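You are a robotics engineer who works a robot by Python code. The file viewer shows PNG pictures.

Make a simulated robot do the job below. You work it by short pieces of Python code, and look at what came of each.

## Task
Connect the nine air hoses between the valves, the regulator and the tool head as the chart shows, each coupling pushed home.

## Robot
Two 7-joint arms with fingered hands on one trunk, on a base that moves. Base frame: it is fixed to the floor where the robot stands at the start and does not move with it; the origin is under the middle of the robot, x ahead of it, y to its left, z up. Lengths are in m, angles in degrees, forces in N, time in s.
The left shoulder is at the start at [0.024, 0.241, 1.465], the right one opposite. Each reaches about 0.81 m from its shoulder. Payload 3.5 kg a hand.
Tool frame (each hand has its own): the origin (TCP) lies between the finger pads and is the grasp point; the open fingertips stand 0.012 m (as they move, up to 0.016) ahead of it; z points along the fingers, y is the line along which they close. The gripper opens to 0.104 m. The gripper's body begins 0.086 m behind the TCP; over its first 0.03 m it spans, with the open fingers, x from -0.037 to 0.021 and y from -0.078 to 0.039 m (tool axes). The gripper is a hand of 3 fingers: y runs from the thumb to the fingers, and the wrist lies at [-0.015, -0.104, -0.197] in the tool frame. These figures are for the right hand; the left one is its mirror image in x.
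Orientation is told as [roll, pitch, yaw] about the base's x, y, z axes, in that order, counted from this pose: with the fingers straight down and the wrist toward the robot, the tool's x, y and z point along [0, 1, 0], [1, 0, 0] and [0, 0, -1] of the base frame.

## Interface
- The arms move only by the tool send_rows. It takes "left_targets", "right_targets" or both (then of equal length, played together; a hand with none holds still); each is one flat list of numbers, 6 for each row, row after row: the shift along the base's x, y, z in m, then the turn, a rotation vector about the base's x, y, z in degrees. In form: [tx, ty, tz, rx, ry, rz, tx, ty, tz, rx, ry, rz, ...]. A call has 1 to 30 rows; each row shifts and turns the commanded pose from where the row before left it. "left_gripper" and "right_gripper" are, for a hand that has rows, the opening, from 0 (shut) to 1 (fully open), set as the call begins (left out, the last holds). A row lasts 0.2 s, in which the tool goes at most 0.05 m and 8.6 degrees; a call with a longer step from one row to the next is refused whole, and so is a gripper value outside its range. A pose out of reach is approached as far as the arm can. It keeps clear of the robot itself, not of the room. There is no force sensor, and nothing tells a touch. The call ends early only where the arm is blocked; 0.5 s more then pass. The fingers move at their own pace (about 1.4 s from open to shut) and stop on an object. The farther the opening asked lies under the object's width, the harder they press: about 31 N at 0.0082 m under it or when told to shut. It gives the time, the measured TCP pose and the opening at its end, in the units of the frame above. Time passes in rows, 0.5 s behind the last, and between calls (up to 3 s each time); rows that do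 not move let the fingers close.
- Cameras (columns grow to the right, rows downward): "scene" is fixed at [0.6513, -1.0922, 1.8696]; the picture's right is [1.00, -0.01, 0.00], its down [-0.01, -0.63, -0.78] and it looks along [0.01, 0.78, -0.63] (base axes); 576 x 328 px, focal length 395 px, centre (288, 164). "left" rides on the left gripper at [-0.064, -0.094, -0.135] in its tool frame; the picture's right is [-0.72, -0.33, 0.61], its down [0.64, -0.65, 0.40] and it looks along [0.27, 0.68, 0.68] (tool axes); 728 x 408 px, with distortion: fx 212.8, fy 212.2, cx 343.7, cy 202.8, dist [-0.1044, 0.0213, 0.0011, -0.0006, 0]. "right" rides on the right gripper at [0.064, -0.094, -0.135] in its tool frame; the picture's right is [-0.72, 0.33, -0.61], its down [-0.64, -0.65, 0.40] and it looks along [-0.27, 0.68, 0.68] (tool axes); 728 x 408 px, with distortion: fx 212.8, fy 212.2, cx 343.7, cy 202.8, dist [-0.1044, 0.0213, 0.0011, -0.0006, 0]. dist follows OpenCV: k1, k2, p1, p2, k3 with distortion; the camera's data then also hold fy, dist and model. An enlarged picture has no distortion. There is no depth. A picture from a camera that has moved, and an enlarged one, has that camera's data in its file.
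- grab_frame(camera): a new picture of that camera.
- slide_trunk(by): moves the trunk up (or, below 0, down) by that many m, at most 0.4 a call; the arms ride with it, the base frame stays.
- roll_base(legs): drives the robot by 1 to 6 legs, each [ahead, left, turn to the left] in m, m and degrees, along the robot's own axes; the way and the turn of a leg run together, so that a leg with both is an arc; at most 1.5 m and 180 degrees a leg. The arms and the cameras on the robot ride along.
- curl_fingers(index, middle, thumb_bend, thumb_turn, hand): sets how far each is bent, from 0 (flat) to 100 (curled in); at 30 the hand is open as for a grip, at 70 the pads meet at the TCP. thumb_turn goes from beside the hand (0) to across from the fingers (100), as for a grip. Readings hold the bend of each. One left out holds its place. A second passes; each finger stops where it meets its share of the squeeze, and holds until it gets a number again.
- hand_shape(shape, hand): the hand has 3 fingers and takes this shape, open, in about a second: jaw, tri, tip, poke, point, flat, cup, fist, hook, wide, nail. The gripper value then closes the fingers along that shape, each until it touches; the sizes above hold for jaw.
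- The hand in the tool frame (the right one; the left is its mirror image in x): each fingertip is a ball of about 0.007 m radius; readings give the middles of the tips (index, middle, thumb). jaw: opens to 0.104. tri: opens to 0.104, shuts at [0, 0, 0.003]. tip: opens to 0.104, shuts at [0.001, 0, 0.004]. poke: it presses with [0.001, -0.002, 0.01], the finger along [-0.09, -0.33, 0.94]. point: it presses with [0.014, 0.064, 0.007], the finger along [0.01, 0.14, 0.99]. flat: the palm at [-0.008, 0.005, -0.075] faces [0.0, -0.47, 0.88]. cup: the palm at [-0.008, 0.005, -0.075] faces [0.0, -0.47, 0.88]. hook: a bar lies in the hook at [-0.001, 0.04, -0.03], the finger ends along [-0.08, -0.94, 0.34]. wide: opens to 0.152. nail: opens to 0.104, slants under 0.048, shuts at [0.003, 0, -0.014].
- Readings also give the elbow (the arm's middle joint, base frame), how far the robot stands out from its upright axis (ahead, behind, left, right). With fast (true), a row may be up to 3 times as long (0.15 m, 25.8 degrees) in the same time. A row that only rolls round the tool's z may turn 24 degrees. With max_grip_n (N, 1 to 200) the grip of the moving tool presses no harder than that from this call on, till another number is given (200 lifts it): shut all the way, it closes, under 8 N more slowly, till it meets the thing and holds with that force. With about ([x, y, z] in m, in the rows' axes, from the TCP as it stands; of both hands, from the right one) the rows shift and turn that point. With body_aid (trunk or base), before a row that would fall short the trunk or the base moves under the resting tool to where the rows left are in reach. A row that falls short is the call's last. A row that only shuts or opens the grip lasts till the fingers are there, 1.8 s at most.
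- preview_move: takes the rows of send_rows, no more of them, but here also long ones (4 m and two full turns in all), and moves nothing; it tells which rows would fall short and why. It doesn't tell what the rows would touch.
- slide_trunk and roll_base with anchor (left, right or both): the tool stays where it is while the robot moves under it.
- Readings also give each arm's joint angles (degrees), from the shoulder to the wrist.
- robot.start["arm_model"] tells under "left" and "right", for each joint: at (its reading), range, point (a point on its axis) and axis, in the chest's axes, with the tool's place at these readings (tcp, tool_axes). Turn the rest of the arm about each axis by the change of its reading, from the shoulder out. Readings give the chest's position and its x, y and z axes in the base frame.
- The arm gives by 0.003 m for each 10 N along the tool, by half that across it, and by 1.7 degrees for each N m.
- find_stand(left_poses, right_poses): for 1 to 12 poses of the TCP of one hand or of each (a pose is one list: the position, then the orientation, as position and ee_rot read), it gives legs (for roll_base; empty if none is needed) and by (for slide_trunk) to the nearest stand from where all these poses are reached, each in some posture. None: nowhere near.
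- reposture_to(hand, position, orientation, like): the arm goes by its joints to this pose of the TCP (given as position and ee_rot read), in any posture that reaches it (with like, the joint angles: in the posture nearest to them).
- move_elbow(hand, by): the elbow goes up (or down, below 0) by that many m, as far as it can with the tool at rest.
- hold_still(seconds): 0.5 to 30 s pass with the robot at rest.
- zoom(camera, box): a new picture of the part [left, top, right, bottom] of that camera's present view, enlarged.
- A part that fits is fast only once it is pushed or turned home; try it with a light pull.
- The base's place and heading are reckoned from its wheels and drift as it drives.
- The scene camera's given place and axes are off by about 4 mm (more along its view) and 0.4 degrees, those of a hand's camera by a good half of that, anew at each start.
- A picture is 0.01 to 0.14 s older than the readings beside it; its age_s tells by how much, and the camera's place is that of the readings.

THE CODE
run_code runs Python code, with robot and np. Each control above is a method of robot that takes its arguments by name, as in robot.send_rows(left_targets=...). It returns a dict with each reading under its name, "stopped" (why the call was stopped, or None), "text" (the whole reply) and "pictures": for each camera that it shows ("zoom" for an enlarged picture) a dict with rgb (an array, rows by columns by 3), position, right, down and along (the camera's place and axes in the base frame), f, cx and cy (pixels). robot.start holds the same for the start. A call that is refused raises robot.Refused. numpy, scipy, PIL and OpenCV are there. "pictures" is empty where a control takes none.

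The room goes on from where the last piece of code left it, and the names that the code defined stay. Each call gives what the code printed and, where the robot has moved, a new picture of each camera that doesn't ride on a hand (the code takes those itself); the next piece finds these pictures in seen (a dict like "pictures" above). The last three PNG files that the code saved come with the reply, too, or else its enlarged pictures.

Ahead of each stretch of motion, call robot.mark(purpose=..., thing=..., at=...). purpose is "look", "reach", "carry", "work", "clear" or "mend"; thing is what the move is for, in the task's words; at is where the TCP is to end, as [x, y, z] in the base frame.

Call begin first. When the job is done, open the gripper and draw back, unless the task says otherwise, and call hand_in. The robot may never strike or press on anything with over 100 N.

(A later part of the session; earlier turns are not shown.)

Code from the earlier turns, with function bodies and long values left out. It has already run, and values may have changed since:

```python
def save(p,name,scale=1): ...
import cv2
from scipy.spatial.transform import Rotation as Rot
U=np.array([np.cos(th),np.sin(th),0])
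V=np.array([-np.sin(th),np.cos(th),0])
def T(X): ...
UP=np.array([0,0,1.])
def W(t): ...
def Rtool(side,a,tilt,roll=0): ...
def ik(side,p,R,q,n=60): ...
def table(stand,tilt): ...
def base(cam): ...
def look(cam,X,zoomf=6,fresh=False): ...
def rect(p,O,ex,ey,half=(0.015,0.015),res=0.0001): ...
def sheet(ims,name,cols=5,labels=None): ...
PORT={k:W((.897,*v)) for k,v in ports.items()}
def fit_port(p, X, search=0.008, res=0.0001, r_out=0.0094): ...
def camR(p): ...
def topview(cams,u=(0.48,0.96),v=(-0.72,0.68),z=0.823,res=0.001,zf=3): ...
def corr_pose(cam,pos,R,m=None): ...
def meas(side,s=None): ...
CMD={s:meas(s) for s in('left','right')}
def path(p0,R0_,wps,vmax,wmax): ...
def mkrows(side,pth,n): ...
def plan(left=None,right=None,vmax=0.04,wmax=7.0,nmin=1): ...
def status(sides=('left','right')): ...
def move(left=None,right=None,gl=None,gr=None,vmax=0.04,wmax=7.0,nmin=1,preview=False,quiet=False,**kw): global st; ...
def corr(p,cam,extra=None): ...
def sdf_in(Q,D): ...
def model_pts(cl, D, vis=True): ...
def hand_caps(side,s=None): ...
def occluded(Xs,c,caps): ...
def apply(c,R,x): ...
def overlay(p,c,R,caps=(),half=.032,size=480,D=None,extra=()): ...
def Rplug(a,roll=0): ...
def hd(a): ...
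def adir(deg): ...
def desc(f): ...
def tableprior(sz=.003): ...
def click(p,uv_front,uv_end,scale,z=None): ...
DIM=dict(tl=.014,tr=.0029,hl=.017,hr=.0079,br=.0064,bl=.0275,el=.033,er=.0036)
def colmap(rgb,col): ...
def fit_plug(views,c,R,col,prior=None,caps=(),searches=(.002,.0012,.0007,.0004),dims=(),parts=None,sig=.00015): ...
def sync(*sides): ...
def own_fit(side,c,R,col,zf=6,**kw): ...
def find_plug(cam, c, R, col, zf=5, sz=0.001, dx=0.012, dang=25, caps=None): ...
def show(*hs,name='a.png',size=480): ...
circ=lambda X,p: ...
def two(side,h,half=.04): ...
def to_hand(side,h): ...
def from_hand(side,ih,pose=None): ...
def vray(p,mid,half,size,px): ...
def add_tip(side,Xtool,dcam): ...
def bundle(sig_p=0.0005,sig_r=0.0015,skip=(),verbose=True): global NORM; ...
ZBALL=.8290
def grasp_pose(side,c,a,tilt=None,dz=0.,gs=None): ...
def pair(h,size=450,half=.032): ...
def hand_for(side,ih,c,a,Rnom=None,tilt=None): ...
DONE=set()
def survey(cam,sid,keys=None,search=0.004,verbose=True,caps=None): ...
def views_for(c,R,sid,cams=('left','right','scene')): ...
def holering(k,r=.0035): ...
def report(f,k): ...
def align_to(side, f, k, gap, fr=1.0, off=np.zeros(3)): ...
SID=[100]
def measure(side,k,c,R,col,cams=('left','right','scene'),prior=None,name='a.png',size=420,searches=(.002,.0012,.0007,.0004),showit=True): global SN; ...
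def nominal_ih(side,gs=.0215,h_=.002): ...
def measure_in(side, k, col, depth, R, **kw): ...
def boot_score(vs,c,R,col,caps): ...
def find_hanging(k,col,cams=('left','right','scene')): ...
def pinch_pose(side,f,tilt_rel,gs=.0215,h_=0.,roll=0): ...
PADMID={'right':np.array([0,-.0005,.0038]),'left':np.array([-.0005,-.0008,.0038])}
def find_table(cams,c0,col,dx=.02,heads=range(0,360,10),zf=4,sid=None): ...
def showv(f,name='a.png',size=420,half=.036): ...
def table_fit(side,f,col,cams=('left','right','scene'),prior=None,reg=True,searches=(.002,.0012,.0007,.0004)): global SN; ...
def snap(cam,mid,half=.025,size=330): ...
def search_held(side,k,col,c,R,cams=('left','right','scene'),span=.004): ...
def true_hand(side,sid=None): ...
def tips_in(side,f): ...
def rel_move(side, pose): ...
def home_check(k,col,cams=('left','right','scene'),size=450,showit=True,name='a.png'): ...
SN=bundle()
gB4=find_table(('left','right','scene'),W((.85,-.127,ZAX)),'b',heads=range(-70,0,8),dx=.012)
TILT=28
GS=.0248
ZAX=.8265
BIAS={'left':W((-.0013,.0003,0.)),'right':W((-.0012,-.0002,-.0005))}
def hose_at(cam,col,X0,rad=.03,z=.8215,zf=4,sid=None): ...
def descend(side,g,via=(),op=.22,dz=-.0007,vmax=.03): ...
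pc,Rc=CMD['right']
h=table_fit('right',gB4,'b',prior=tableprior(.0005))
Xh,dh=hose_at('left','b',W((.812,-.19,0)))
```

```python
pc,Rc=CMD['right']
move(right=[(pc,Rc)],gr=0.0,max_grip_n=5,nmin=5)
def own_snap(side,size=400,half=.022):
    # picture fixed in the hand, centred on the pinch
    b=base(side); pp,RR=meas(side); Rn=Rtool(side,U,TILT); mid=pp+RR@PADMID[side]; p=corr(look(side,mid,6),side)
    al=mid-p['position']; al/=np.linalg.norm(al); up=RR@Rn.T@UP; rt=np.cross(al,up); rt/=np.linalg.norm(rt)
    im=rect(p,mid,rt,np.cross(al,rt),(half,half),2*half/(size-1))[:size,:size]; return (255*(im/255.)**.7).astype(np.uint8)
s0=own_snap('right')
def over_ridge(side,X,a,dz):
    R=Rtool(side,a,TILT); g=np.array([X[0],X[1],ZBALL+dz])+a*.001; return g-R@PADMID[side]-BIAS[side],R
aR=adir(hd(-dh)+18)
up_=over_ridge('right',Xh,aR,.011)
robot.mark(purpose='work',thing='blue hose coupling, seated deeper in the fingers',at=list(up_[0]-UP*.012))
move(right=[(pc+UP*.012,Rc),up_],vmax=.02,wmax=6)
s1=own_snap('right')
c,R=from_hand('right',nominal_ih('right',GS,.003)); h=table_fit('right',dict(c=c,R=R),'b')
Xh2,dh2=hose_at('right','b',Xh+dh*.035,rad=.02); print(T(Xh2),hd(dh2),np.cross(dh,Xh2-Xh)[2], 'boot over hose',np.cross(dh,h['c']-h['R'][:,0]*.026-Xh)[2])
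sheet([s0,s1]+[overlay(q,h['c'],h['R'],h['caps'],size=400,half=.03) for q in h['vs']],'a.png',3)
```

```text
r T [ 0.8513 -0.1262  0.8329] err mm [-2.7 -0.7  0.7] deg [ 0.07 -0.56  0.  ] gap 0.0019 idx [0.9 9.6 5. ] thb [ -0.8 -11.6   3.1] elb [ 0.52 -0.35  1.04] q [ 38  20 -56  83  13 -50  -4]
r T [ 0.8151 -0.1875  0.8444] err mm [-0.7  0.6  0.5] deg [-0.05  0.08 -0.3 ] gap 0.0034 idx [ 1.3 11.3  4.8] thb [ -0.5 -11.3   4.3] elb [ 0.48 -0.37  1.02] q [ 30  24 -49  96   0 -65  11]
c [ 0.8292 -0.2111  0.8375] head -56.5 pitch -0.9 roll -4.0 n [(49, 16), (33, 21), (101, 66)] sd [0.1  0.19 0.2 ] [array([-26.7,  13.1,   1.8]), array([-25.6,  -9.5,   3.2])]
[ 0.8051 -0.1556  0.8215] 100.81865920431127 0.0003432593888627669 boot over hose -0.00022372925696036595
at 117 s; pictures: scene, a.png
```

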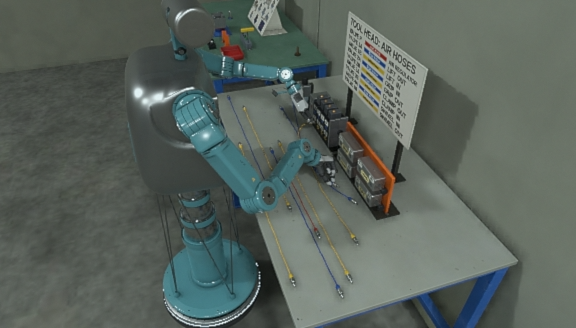

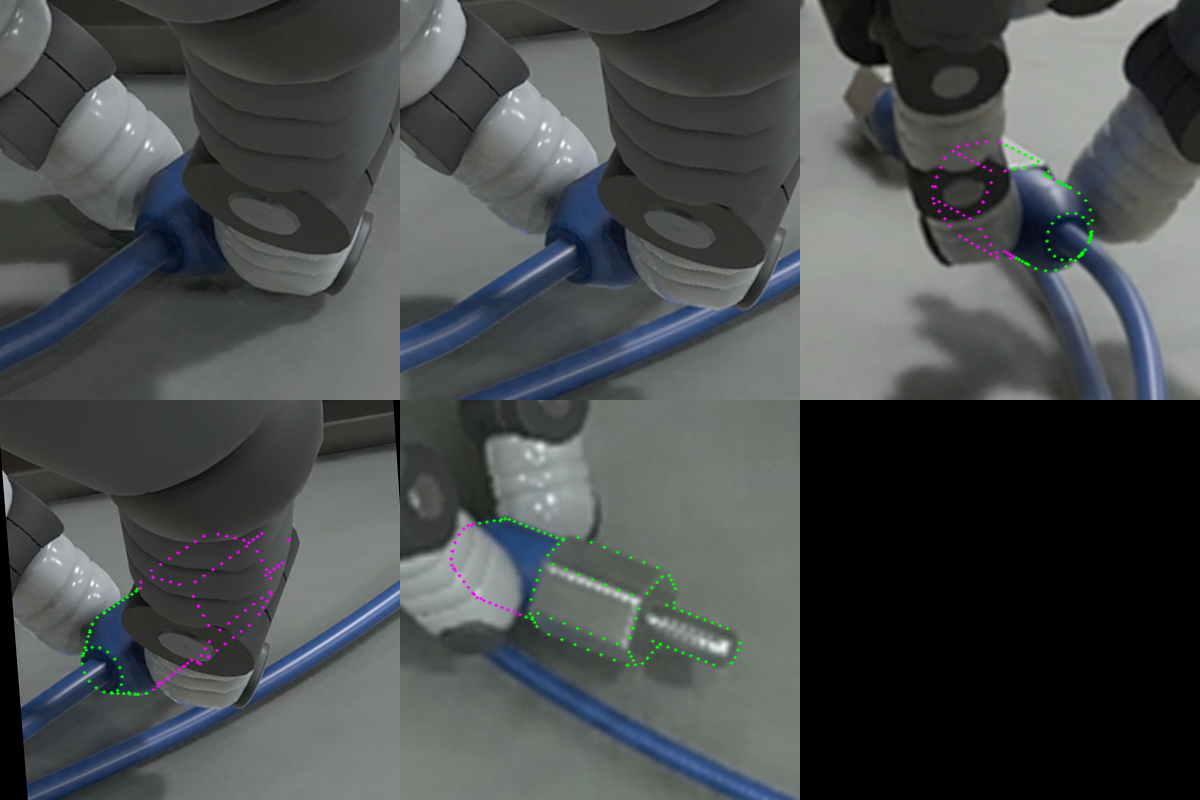

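```python
pc,Rc=CMD['right']
move(right=[(pc-UP*.0135,Rc)],vmax=.005)
s2=own_snap('right'); c2=dict(c=h['c']-UP*.007,R=h['R']); h2=table_fit('right',c2,'b',searches=(.003,.002,.0012,.0007,.0004)); i2=[overlay(q,h2['c'],h2['R'],h2['caps'],size=400,half=.03) for q in h2['vs']]
ih=to_hand('right',h2)
move(right=[(pc,Rc)],vmax=.008)
s3=own_snap('right'); c,R=from_hand('right',ih); h3=table_fit('right',dict(c=c,R=R),'b'); i3=[overlay(q,h3['c'],h3['R'],h3['caps'],size=400,half=.03) for q in h3['vs']]
sheet([s2]+i2+[s3]+i3,'a.png',4)
```

```text
r T [ 0.8152 -0.1894  0.8315] err mm [-0.5 -1.3  1.1] deg [-0.14  0.03 -0.3 ] gap 0.0035 idx [ 1.3 11.3  4.8] thb [ -0.1 -11.7   3.1] elb [ 0.48 -0.37  1.02] q [ 29  23 -49  94  -1 -63  12]
c [ 0.8282 -0.2122  0.8291] head -59.7 pitch 4.2 roll -5.0 n [(50, 23), (36, 24), (104, 49)] sd [0.09 0.12 0.13] [array([-26.6,  12. ,   0.1]), array([-24.9, -10.9,   2.1])]
r T [ 0.8145 -0.1904  0.8412] err mm [-1.3 -2.2 -2.7] deg [-0.14  0.03 -0.2 ] gap 0.0023 idx [ 0.9 10.2  5.5] thb [ -0.6 -13.3   2.8] elb [ 0.48 -0.37  1.02] q [ 30  24 -49  96   0 -65  11]
c [ 0.8284 -0.2124  0.8357] head -55.4 pitch -0.5 roll -4.8 n [(50, 15), (41, 24), (104, 58)] sd [0.1  0.15 0.16] [array([-23.6,  10.8,   0.1]), array([-24.1, -12.7,   3.2])]
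at 118 s; pictures: scene, a.png
```

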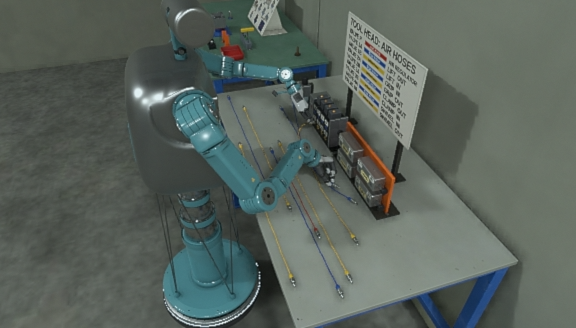

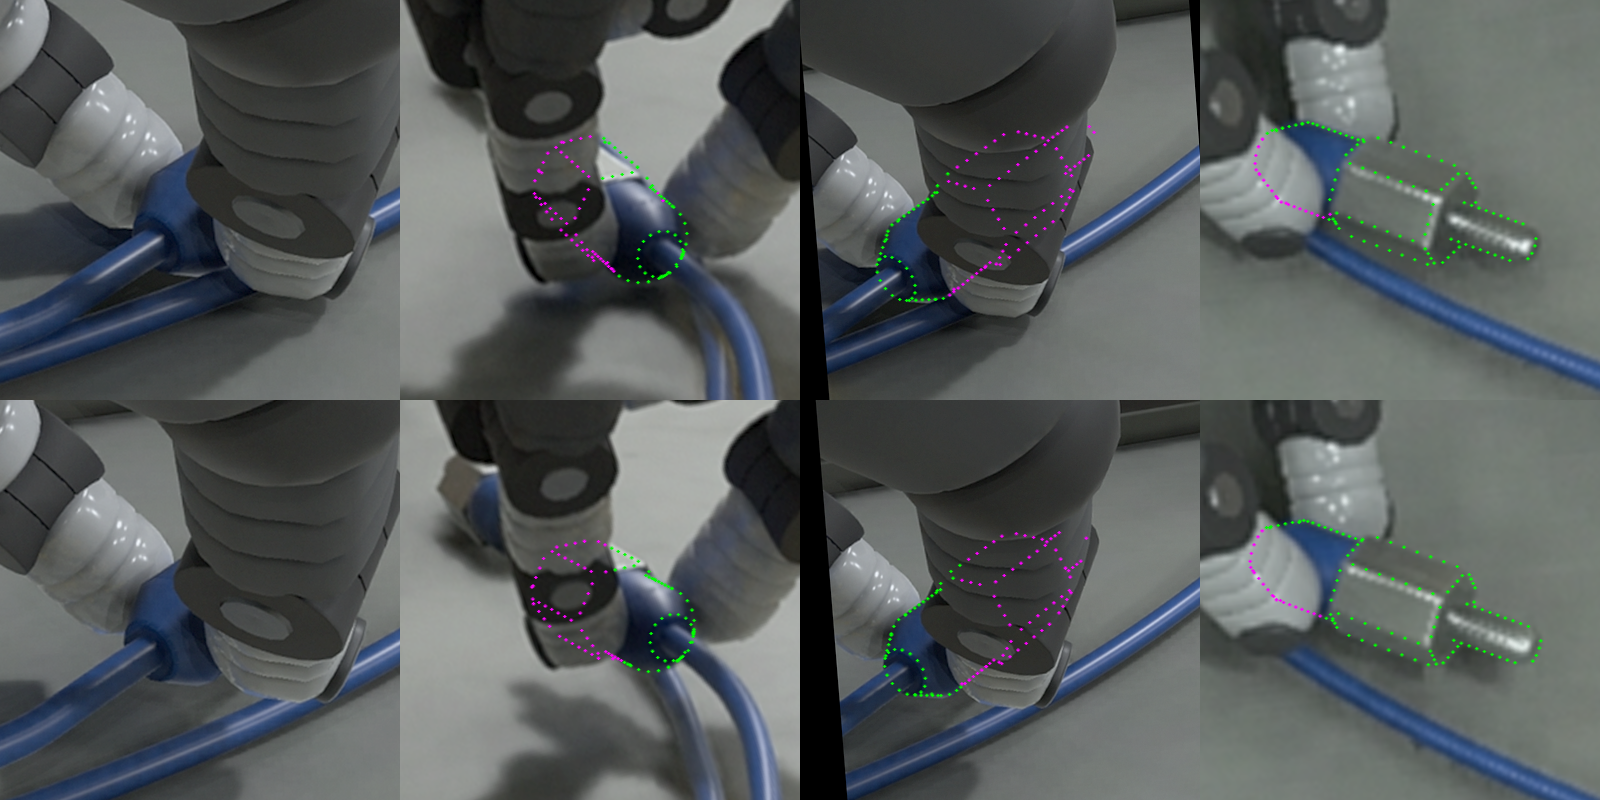

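```python
def go_pre(side,k,via=(),gap=.006,**kw):
    ih=nominal_ih(side,GS,.003); pp,Rp_=hand_for(side,ih,PORT[k]-NORM*(DIM['tl']+gap),NORM); pp=pp-BIAS[side]
    return list(via)+[(pp-NORM*.012+UP*.002,Rp_),(pp,Rp_)]
def held_guess(side): return from_hand(side,nominal_ih(side,GS,.003))
w=go_pre('right','CLAMP_OUT',via=[(W((.815,-.15,.86)),Rtool('right',adir(-38),TILT))])
robot.mark(purpose='carry',thing='blue hose coupling to CLAMP OUT',at=list(w[-1][0]))
move(right=w,max_grip_n=8,vmax=.03,wmax=7)
WIDE=(.003,.002,.0012,.0007,.0004)
fR=measure('right','CLAMP_OUT',*held_guess('right'),'b',size=450,searches=WIDE); print(tips_in('right',fR))
```

```text
r T [ 0.8491 -0.0811  0.867 ] err mm [-1.2 -1.4  0.9] deg [ 0.1  -0.1  -0.23] gap 0.0029 idx [ 0.9 10.2  5.5] thb [ -0.6 -13.3   2.8] elb [ 0.57 -0.38  1.1 ] q [ 54  25 -69  78  65 -39 -56]
CLAMP_OUT: tip gap 6.3 lateral -1.09 up 1.92 (sd 0.17 0.09) yaw 2.0 pitch 1.3 n [(68, 49), (40, 23), (50, 30)]
[array([-23.7,  11.1,   2. ]), array([-24.4, -12.4,   5.1])]
at 121 s; pictures: scene, a.png
```

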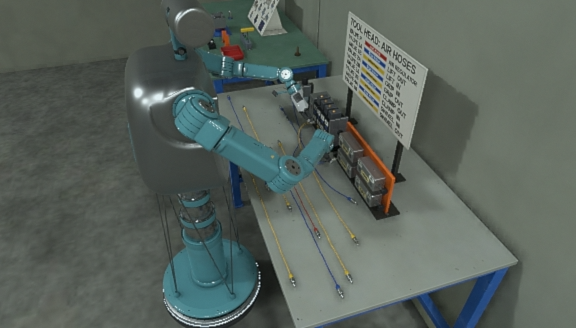

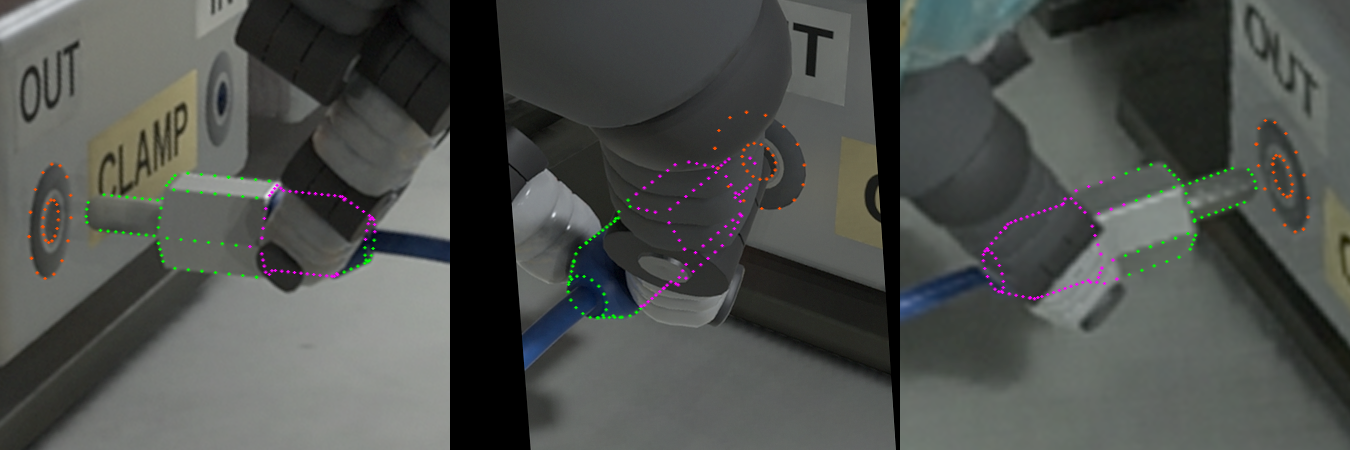

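```python
def pose_for(side,f,k,gap,pitch=0.,yaw=0.,off=np.zeros(3)):
    a=f['R'][:,0]; b=adir(hd(NORM)+yaw)*np.cos(np.radians(pitch))+UP*np.sin(np.radians(pitch))
    ax=np.cross(a,b); s_=np.linalg.norm(ax); dR=Rot.from_rotvec(ax/(s_+1e-12)*np.arctan2(s_,a@b)).as_matrix()
    tip=f['c']+a*DIM['tl']; tip2=PORT[k]-NORM*gap+off; pc,Rc=CMD[side]
    return (tip2+dR@(pc-tip),dR@Rc),(tip2-b*DIM['tl'],dR@f['R'])
t1,_=pose_for('right',fR,'CLAMP_OUT',.0015); t2,_=pose_for('right',fR,'CLAMP_OUT',-.003,pitch=1); t3,pred=pose_for('right',fR,'CLAMP_OUT',-.0035,pitch=5)
robot.mark(purpose='work',thing='blue hose coupling into CLAMP OUT',at=list(t3[0]))
move(right=[t1,t2,t3],vmax=.0035,wmax=3)
fR=measure('right','CLAMP_OUT',pred[0]-NORM*.0005,pred[1],'b',size=450); print(tips_in('right',fR))
```

```text
r T [ 0.8581 -0.0783  0.8627] err mm [-1.8 -0.9  1.1] deg [ 0.25 -0.26 -0.16] gap 0.003 idx [ 0.9 10.2  5.5] thb [ -0.6 -13.3   2.8] elb [ 0.56 -0.37  1.09] q [ 52  24 -69  77  58 -35 -53]
CLAMP_OUT: tip gap -3.0 lateral 0.19 up 0.24 (sd 0.17 0.09) yaw -1.5 pitch 5.5 n [(67, 48), (41, 23), (54, 39)]
[array([-25. ,  10.8,   1. ]), array([-25.1, -12.7,   3.9])]
at 122 s; pictures: scene, a.png
```

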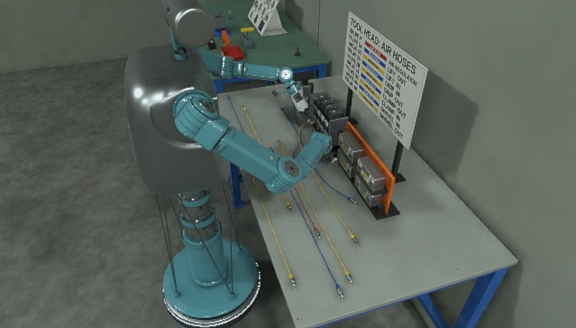

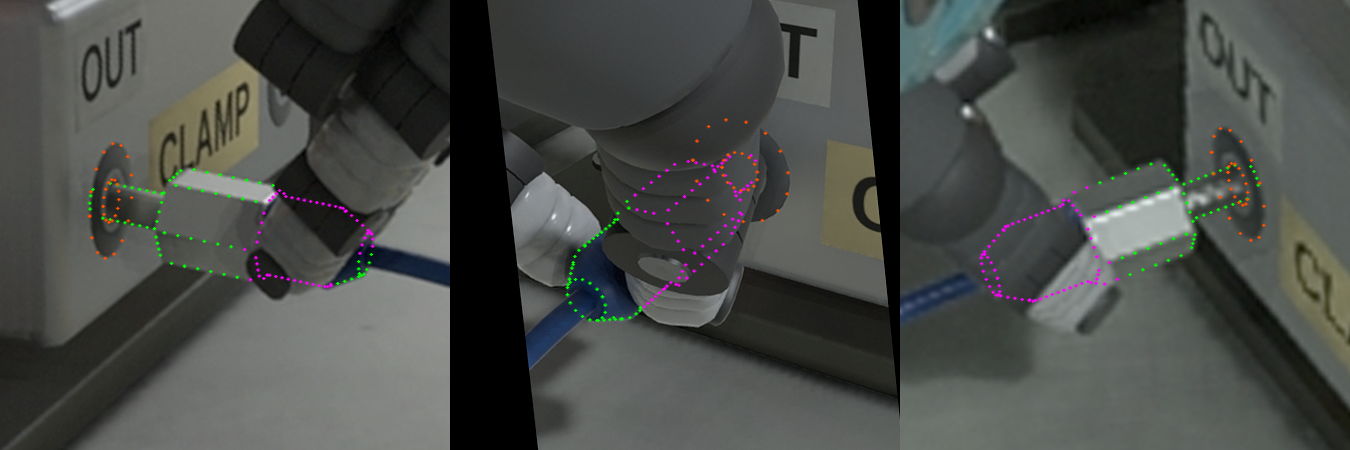

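```python
pc,Rc=CMD['right']
move(right=[(pc,Rc)],gr=0.18,max_grip_n=200,nmin=1,quiet=True)
def find_hanging(k,col,cams=('left','right','scene'),pits=range(-4,40,2),yaws=range(-20,21,4)):
    vs=views_for(PORT[k]-NORM*.012-UP*.004,Rplug(NORM),None,cams); best=None
    for pit in pits:
        for yaw in yaws:
            for d in(.001,.0025,.004):
                a=adir(hd(NORM)+yaw)*np.cos(np.radians(pit))+UP*np.sin(np.radians(pit)); R=Rplug(a); c=PORT[k]+a*(d-DIM['tl'])
                s=boot_score(vs,c,R,col,None)
                if best is None or s>best[0]: best=(s,c,R,pit,yaw,d)
    print('hang %.1f'%best[0],best[3:]); return best[1],best[2]
fR=measure('right','CLAMP_OUT',*find_hanging('CLAMP_OUT','b'),'b',size=450); print(tips_in('right',fR))
```

```text
hang 18.8 (8, 0, 0.001)
CLAMP_OUT: tip gap -3.0 lateral 0.05 up 0.25 (sd 0.16 0.08) yaw -1.5 pitch 8.9 n [(71, 45), (54, 40), (56, 41)]
[array([-23.2,  17. ,   6.6]), array([-24.1, -17.5,   8.3])]
at 123 s; pictures: scene, a.png
```

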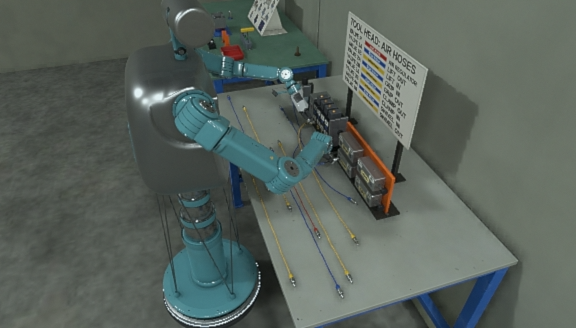

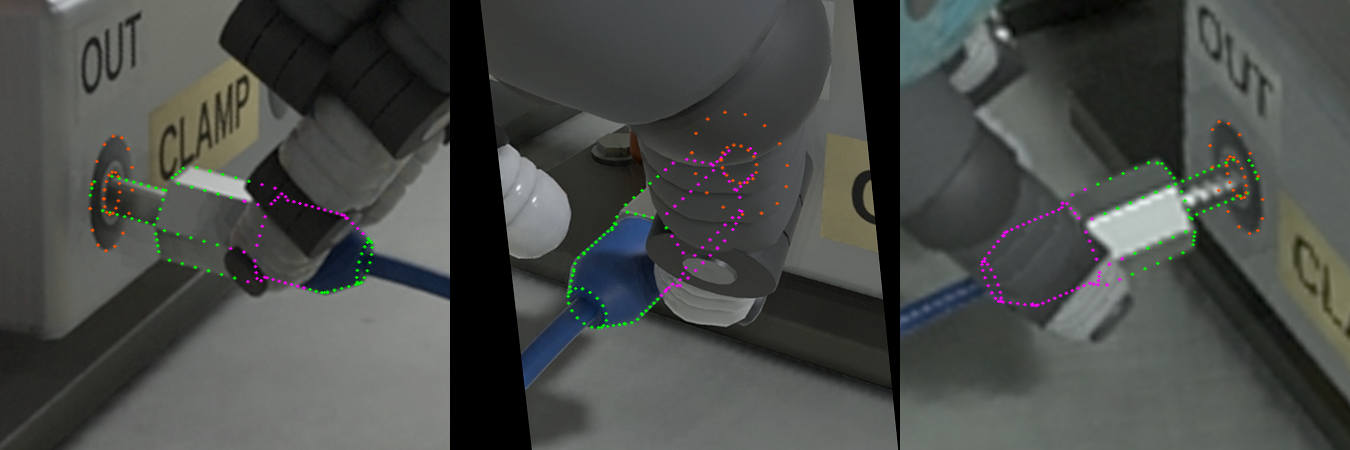

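```python
def hmid(side,f):
    pp,RR=true_hand(side); return (Rplug(f['R'][:,0]).T@(pp+RR@PADMID[side]-f['c'])*1000).round(1)
print(hmid('right',fR))
def regrip_target(side,f,gs=.0245,h_=-.0002):
    pp,RR=true_hand(side); Rp=Rplug(f['R'][:,0]); d=f['c']+Rp@np.array([-gs,0,h_])-(pp+RR@PADMID[side]); pc,Rc=CMD[side]; return pc+d,Rc
tg=regrip_target('right',fR)
move(right=[tg],vmax=.005,quiet=True)
move(right=[tg],gr=0.0,max_grip_n=8,nmin=3)
f2=measure('right','CLAMP_OUT',fR['c'],fR['R'],'b',size=420,showit=False); print(hmid('right',f2),tips_in('right',f2))
tR,pred=pose_for('right',f2,'CLAMP_OUT',-.0035)
move(right=[tR],max_grip_n=22,vmax=.003,wmax=4)
f3=measure('right','CLAMP_OUT',*pred,'b',size=420,showit=False); print(hmid('right',f3),tips_in('right',f3))
sheet(f2['ims']+f3['ims'],'a.png',3)
```

```text
[-23.6   0.2   6.7]
r T [ 0.8582 -0.0786  0.8549] err mm [-1.9 -1.1  0.2] deg [ 0.25 -0.26 -0.16] gap 0.0088 idx [1.5 9.4 3.9] thb [  0.3 -12.8   2.5] elb [ 0.56 -0.37  1.09] q [ 52  24 -69  76  59 -34 -55]
CLAMP_OUT: tip gap -2.5 lateral -0.01 up 0.27 (sd 0.15 0.09) yaw -2.1 pitch 7.9 n [(70, 49), (39, 27), (60, 46)]
[-25.7   0.8  -3.5] [array([-27. ,  10.7,  -4.1]), array([-26.5, -11.5,  -2.5])]
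r T [ 0.86   -0.0787  0.8593] err mm [-0.7  0.2 -0.5] deg [-0.    0.02 -0.12] gap 0.008 idx [1.3 8.7 4. ] thb [  0.2 -12.1   2.9] elb [ 0.58 -0.36  1.1 ] q [ 56  21 -68  69  74 -42 -64]
CLAMP_OUT: tip gap -2.8 lateral -0.02 up 0.21 (sd 0.18 0.10) yaw -0.7 pitch -0.4 n [(65, 40), (40, 25), (40, 28)]
[-24.1  -0.1  -5. ] [array([-25.4,   9.1,  -5.7]), array([-24.5, -11.7,  -4.2])]
at 128 s; pictures: scene, a.png
```

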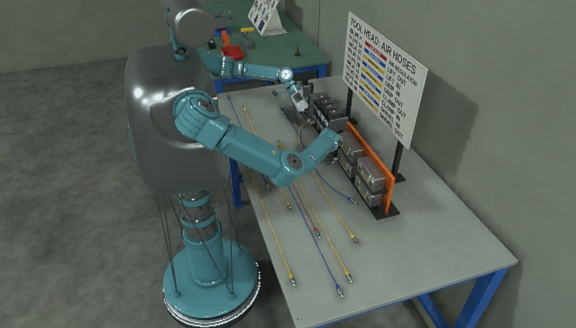

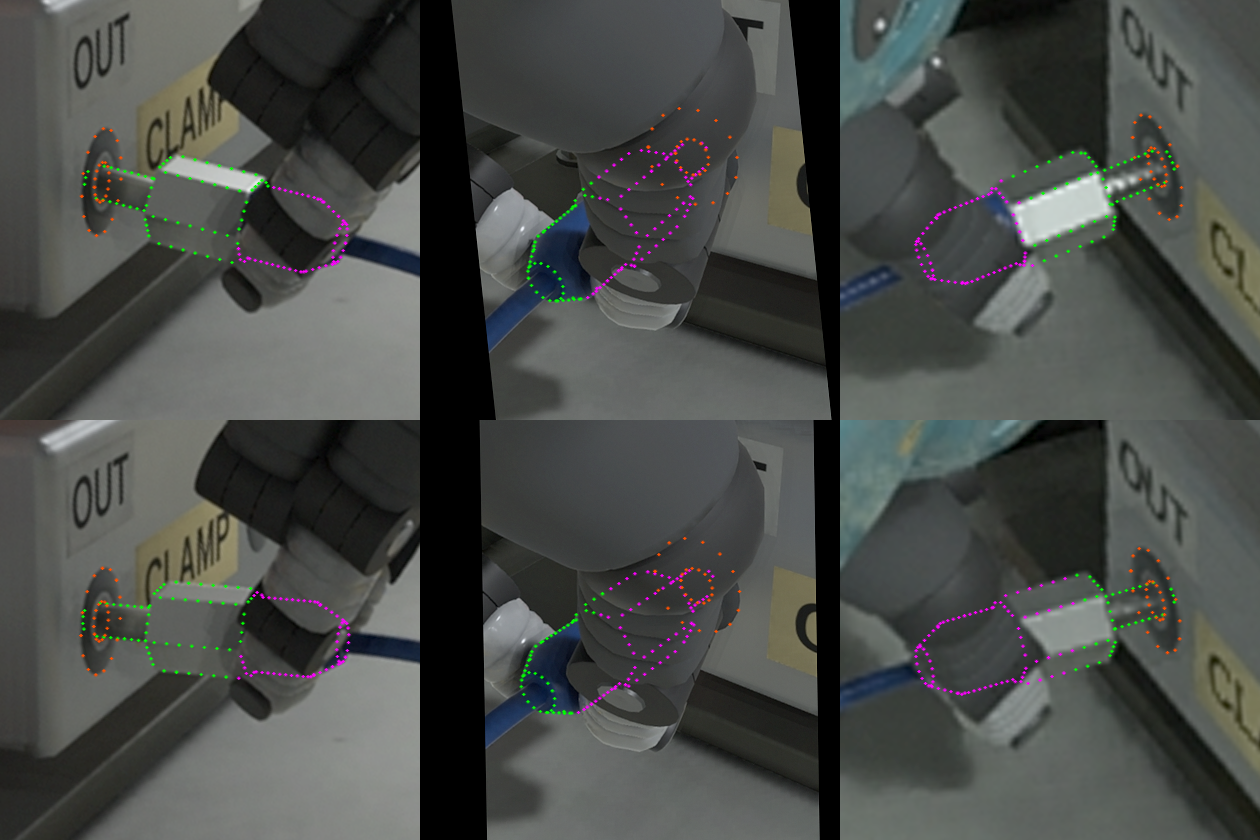

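```python
import inspect
status()
f4=measure('right','CLAMP_OUT',f3['c'],f3['R'],'b',size=520)
print(hmid('right',f4),tips_in('right',f4))
save(base('scene'),'b.png',2)
```

```text
l T [0.862  0.2039 0.8832] err mm [-1.  -0.3  0.2] deg [-0.3  -0.1  -0.03] gap 0.0263 idx [-0.3 20.3  3.5] thb [  0.2 -20.5   2.8] elb [0.52 0.39 1.11] q [ 48  40 -51  72  90 -52 -91]
r T [ 0.86   -0.0787  0.8593] err mm [-0.7  0.2 -0.5] deg [-0.    0.02 -0.12] gap 0.008 idx [1.3 8.7 4. ] thb [  0.2 -12.1   2.9] elb [ 0.58 -0.36  1.1 ] q [ 56  21 -68  69  74 -42 -64]
CLAMP_OUT: tip gap -2.8 lateral -0.03 up 0.22 (sd 0.18 0.11) yaw -0.7 pitch -0.5 n [(65, 39), (40, 26), (40, 27)]
[-24.1   0.   -5. ] [array([-25.3,   9.2,  -5.8]), array([-24.5, -11.6,  -4.3])]
at 128 s; pictures: a.png, b.png
```

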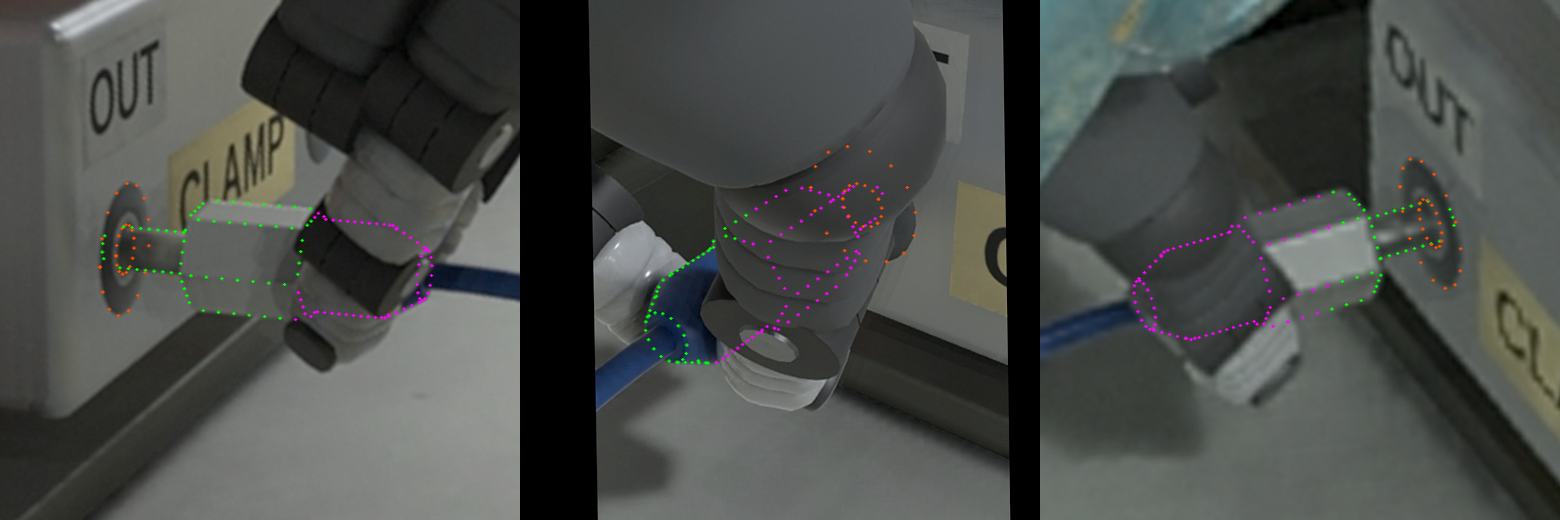

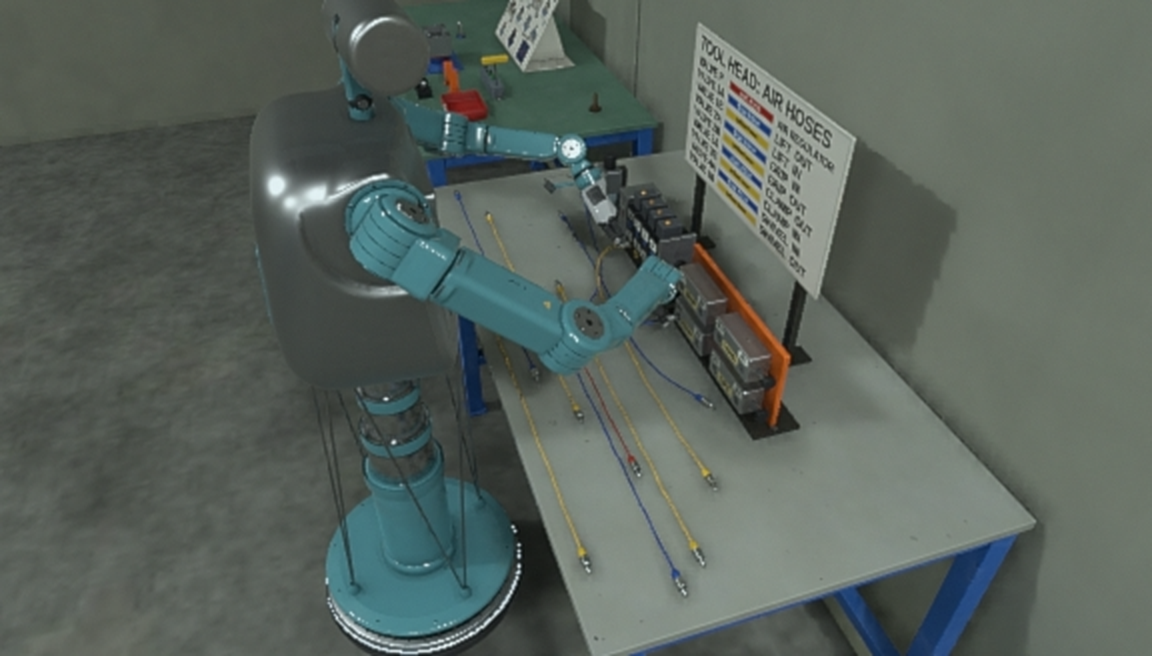

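```python
def tiltof(side):
    R=CMD[side][1]; return np.degrees(np.arctan2(R[:,2]@U,-R[2,2]))
print('tilt',tiltof('right'),tiltof('left'))
tg,pred=pose_for('right',f4,'CLAMP_OUT',-.0031,pitch=6)
robot.mark(purpose='mend',thing='blue hose coupling at CLAMP OUT',at=[float(x) for x in tg[0]])
move(right=[tg],vmax=.004,wmax=3.5,quiet=True)
move(right=[CMD['right']],gr=.18,max_grip_n=200,nmin=3)
c_,R_=find_hanging('CLAMP_OUT','b')
f5=measure('right','CLAMP_OUT',c_,R_,'b',size=520)
print(hmid('right',f5),tips_in('right',f5),{k:(np.round(v[:3]*1000,2),np.degrees(v[3:]).round(2)) for k,v in SN.items() if k[0]=='m%d'%SID[0]})
```

```text
tilt 23.722988859239386 25.999743280213476
r T [ 0.86   -0.0793  0.8556] err mm [-1.2  0.1  0.3] deg [-0.09 -0.12 -0.18] gap 0.0189 idx [-0.1 16.8  4.2] thb [  0.2 -17.3   2.5] elb [ 0.57 -0.36  1.1 ] q [ 54  24 -71  73  67 -35 -61]
hang 15.3 (12, 0, 0.0025)
CLAMP_OUT: tip gap -2.5 lateral 0.09 up 0.20 (sd 0.14 0.09) yaw 1.9 pitch 10.2 n [(60, 42), (47, 37), (49, 33)]
[-23.3   1.8  -1.3] [array([-22.7,  19. ,  -1.7]), array([-24.3, -15. ,  -0. ])] {('m142', 'left'): (array([-0.02,  0.11, -0.71]), array([ 0.01, -0.  ,  0.07])), ('m142', 'right'): (array([-0.41, -0.13,  0.03]), array([ 0.04, -0.08,  0.03]))}
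at 130 s; pictures: scene, a.png
```

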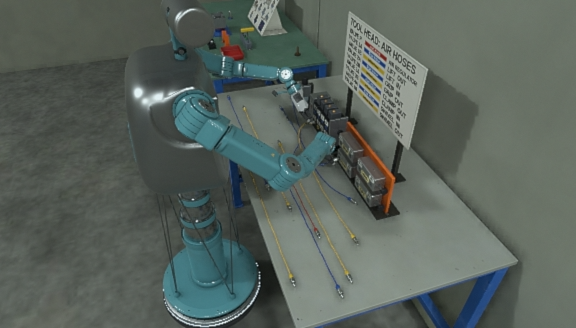

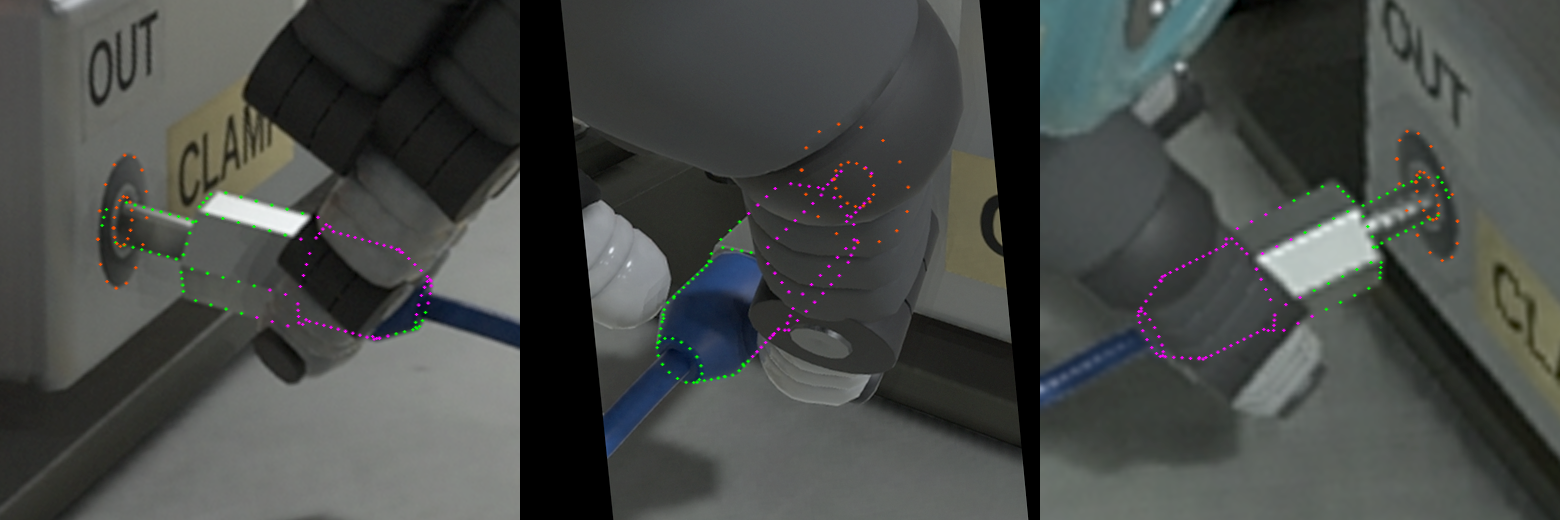

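```python
tg=regrip_target('right',f5,.0245,.0006)
print((T(tg[0]-CMD['right'][0])*1000).round(1))
move(right=[tg],vmax=.004,nmin=1)
f6=measure('right','CLAMP_OUT',f5['c'],f5['R'],'b',size=520,showit=False)
print(hmid('right',f6),tips_in('right',f6))
h=hmid('right',f6)
if abs(h[2]-.5)<1.0:
    move(right=[CMD['right']],gr=0,max_grip_n=8,nmin=3)
    f7=measure('right','CLAMP_OUT',f6['c'],f6['R'],'b',size=520,searches=WIDE)
    print(hmid('right',f7),tips_in('right',f7))
```

```text
[-1.5 -1.8  1.6]
r T [ 0.858  -0.0827  0.8573] err mm [-1.7 -1.6  0.4] deg [-0.09 -0.12 -0.18] gap 0.019 idx [-0.1 16.8  4.2] thb [  0.2 -17.3   2.5] elb [ 0.57 -0.37  1.1 ] q [ 54  24 -71  74  67 -35 -60]
CLAMP_OUT: tip gap -2.6 lateral 0.09 up 0.18 (sd 0.14 0.08) yaw 1.9 pitch 10.3 n [(65, 48), (54, 40), (50, 36)]
[-24.6  -0.7   1.5] [array([-24. ,  16.6,   1. ]), array([-25.6, -17.4,   2.7])]
at 131 s; pictures: scene, 2201_zoom.png, 2202_zoom.png, 2204_zoom.png
```

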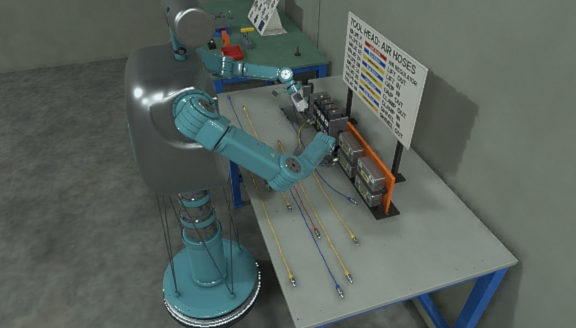

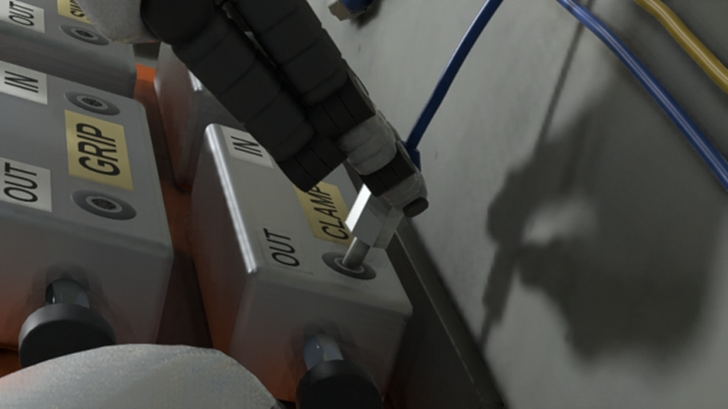

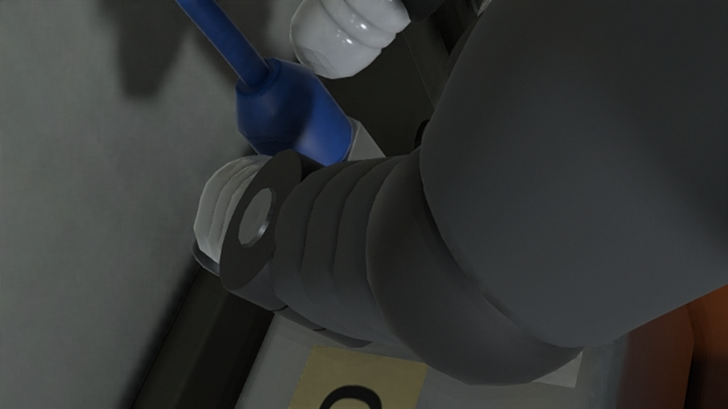

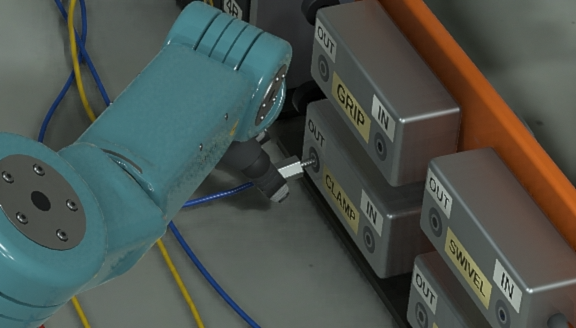

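```python
move(right=[CMD['right']],gr=0,max_grip_n=8,nmin=3)
f7=measure('right','CLAMP_OUT',f6['c'],f6['R'],'b',size=520,searches=WIDE)
print(hmid('right',f7),tips_in('right',f7))
```

```text
r T [ 0.8584 -0.0828  0.8573] err mm [-1.3 -1.7  0.4] deg [-0.09 -0.12 -0.18] gap 0.0072 idx [ 1.4 10.2  4.4] thb [  0.1 -12.2   2.5] elb [ 0.57 -0.37  1.1 ] q [ 54  24 -71  74  67 -35 -61]
CLAMP_OUT: tip gap -2.2 lateral -0.04 up 0.30 (sd 0.14 0.09) yaw 3.3 pitch 11.2 n [(73, 47), (43, 29), (51, 34)]
[-24.    0.1   2. ] [array([-24.6,  10.8,   0.8]), array([-25. , -11.6,   3.3])]
at 132 s; pictures: scene, a.png
```

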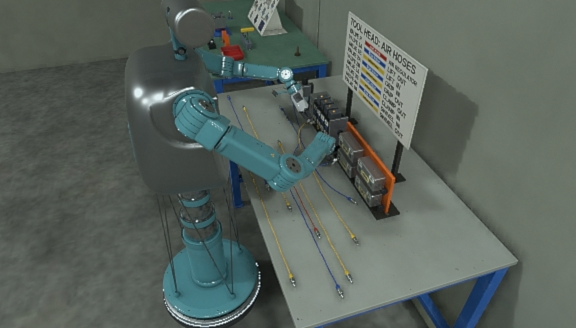

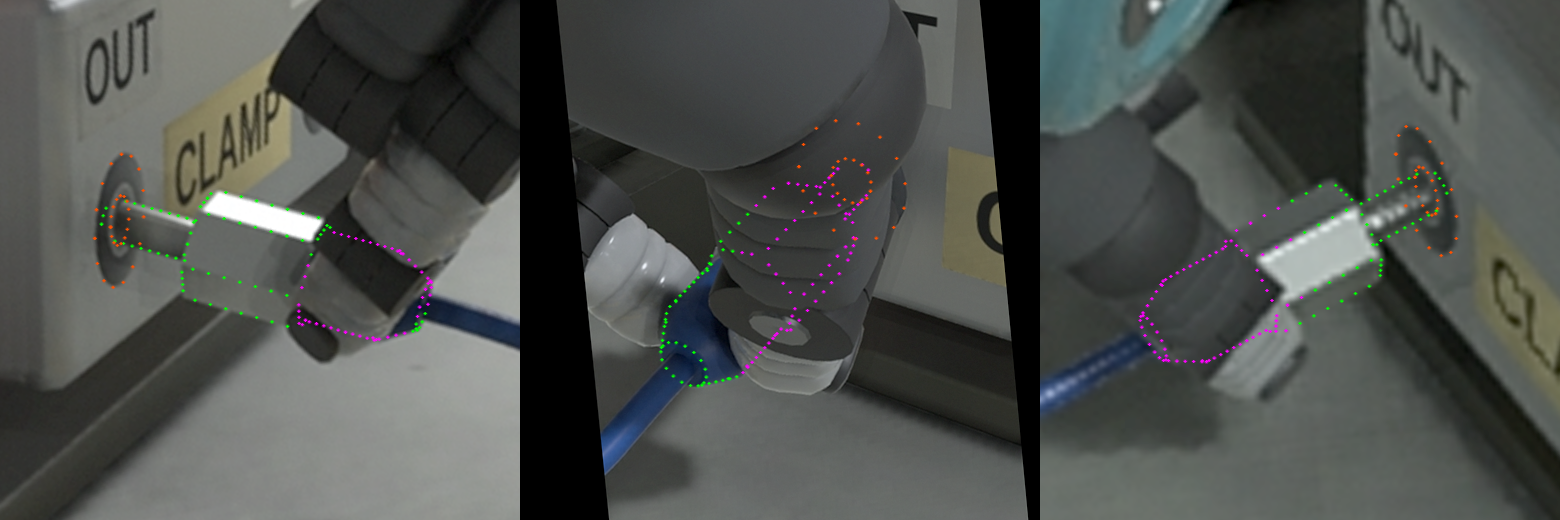

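```python
tg,pred=pose_for('right',f7,'CLAMP_OUT',-.0035,pitch=0.5)
robot.mark(purpose='work',thing='blue hose coupling into CLAMP OUT',at=[float(x) for x in tg[0]+NORM*.011])
move(right=[tg],vmax=.004,wmax=4,gr=0,max_grip_n=22)
f8=measure('right','CLAMP_OUT',pred[0],pred[1],'b',size=520,searches=WIDE)
print(hmid('right',f8),tips_in('right',f8))
```

```text
r T [ 0.8591 -0.0797  0.8649] err mm [-2.  -0.8  1.1] deg [-0.04  0.24 -0.06] gap 0.0041 idx [ 1.4 10.2  4.4] thb [  0.2 -11.5   3.2] elb [ 0.59 -0.35  1.11] q [ 58  20 -70  66  76 -45 -60]
CLAMP_OUT: tip gap -2.9 lateral -0.03 up 0.24 (sd 0.19 0.11) yaw -0.9 pitch 1.2 n [(70, 39), (40, 24), (49, 30)]
[-23.5  -0.2   3.4] [array([-24.3,  10.5,   2.3]), array([-24.2, -11.2,   3.9])]
at 133 s; pictures: scene, a.png
```

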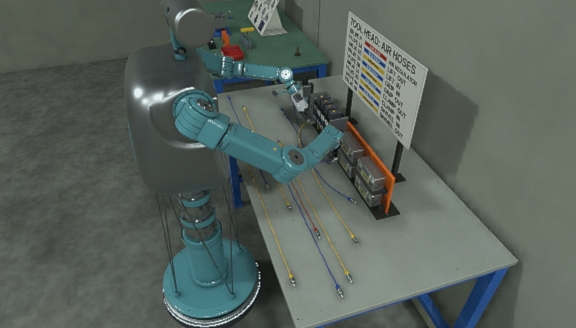

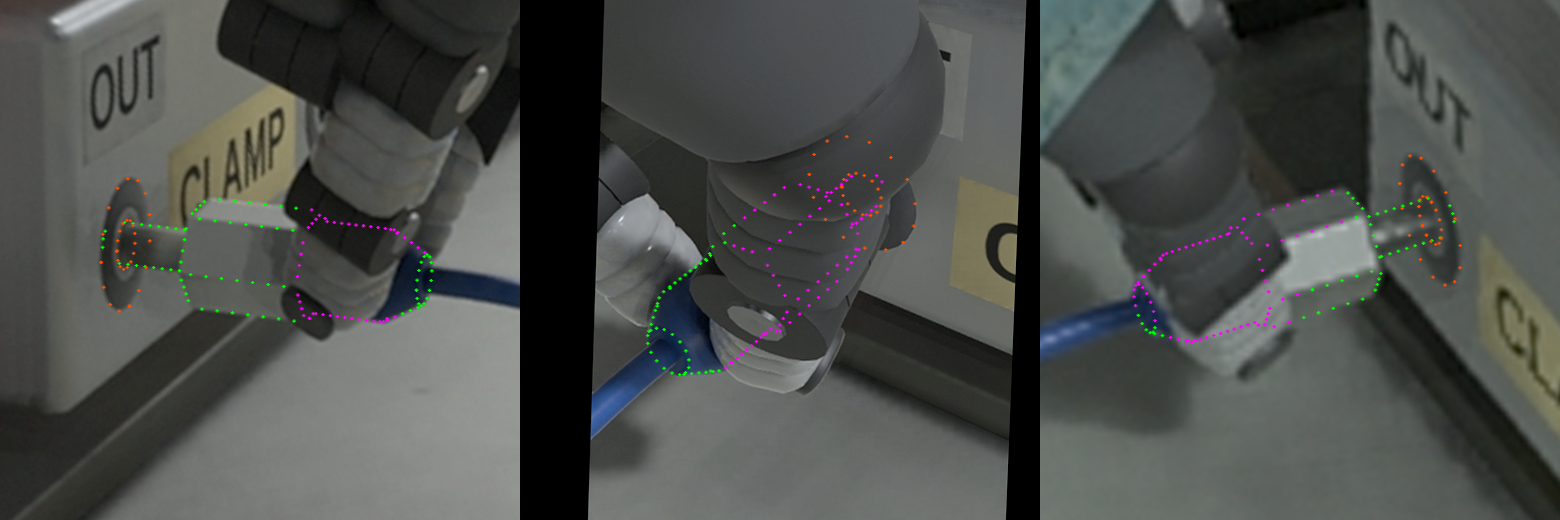

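```python
def hcmd(side,f):
    pc,Rc=CMD[side]; return (Rplug(f['R'][:,0]).T@(pc+BIAS[side]+Rc@PADMID[side]-f['c'])*1000).round(1)
print(hcmd('right',f8))
pc,Rc=CMD['right']; P0=pc.copy()
move(right=[(pc+NORM*.008-UP*.0008,Rc)],vmax=.003)
f9=measure_in('right','CLAMP_OUT','b',.009,Rplug(NORM),size=520)
print(hmid('right',f9),hcmd('right',f9))
```

```text
[-23.3   0.2   0.9]
r T [ 0.8645 -0.0792  0.8627] err mm [-4.6 -0.2 -0.3] deg [0.07 0.54 0.04] gap 0.0043 idx [ 1.4 10.2  4.4] thb [  1.1 -11.    3.4] elb [ 0.59 -0.34  1.11] q [ 59  19 -69  63  78 -45 -63]
CLAMP_OUT: tip gap -7.1 lateral -0.09 up 0.21 (sd 0.22 0.11) yaw -2.2 pitch 3.0 n [(68, 40), (39, 15), (45, 18)]
[-23.5  -1.8   1.4] [-19.5  -0.5   1. ]
at 134 s; pictures: scene, a.png
```

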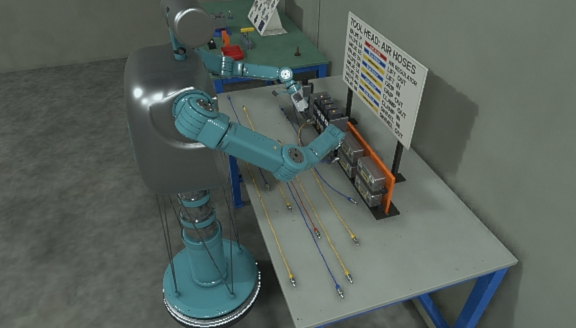

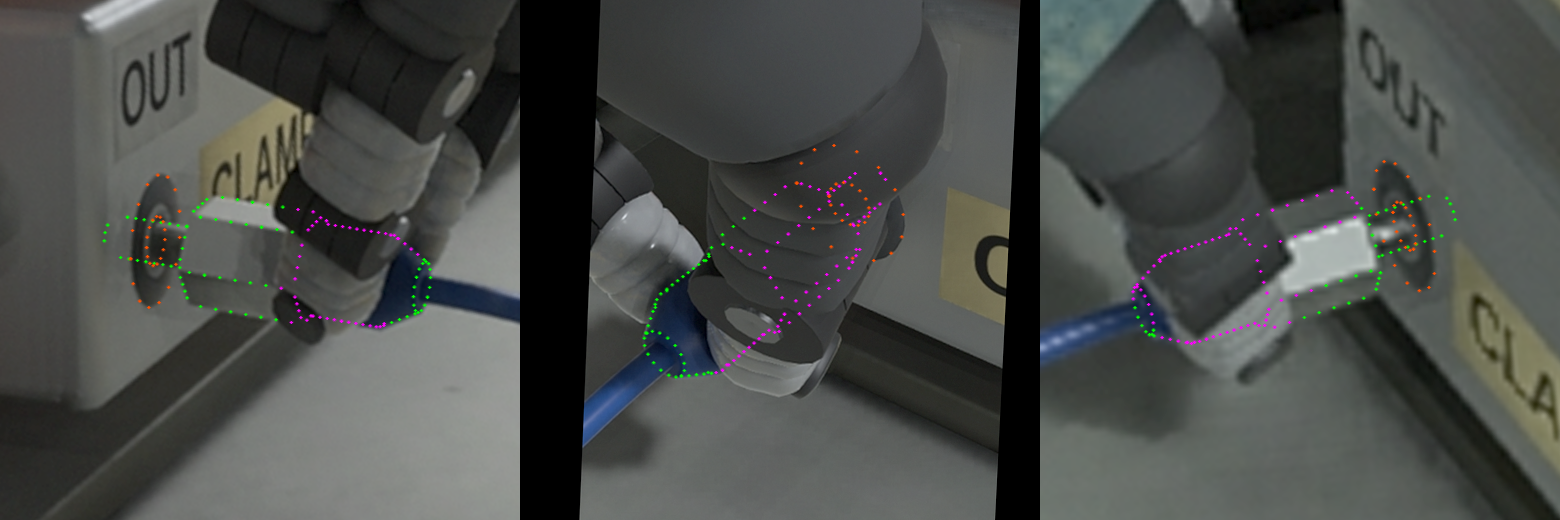

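```python
pc,Rc=CMD['right']
move(right=[(pc+NORM*.002+UP*.0012-V*.0012,Rc),(pc+NORM*.008+UP*.0016-V*.0016,Rc)],vmax=.003)
f9=measure_in('right','CLAMP_OUT','b',.012,Rplug(NORM),size=520)
print(hmid('right',f9),hcmd('right',f9))
```

```text
r T [ 0.874  -0.0774  0.8715] err mm [-3.2  3.2  6.9] deg [0.36 0.22 0.04] gap 0.0052 idx [1.9 1.6 2.1] thb [ 3.2 -5.2  1.5] elb [ 0.59 -0.34  1.12] q [ 60  18 -68  61  79 -46 -65]
CLAMP_OUT: tip gap -8.9 lateral -0.08 up 0.47 (sd 0.15 0.11) yaw -2.1 pitch 4.7 n [(99, 57), (54, 36), (86, 39)]
[-15.2   1.2  10. ] [-13.1  -1.8   2.9]
at 135 s; pictures: scene, a.png
```

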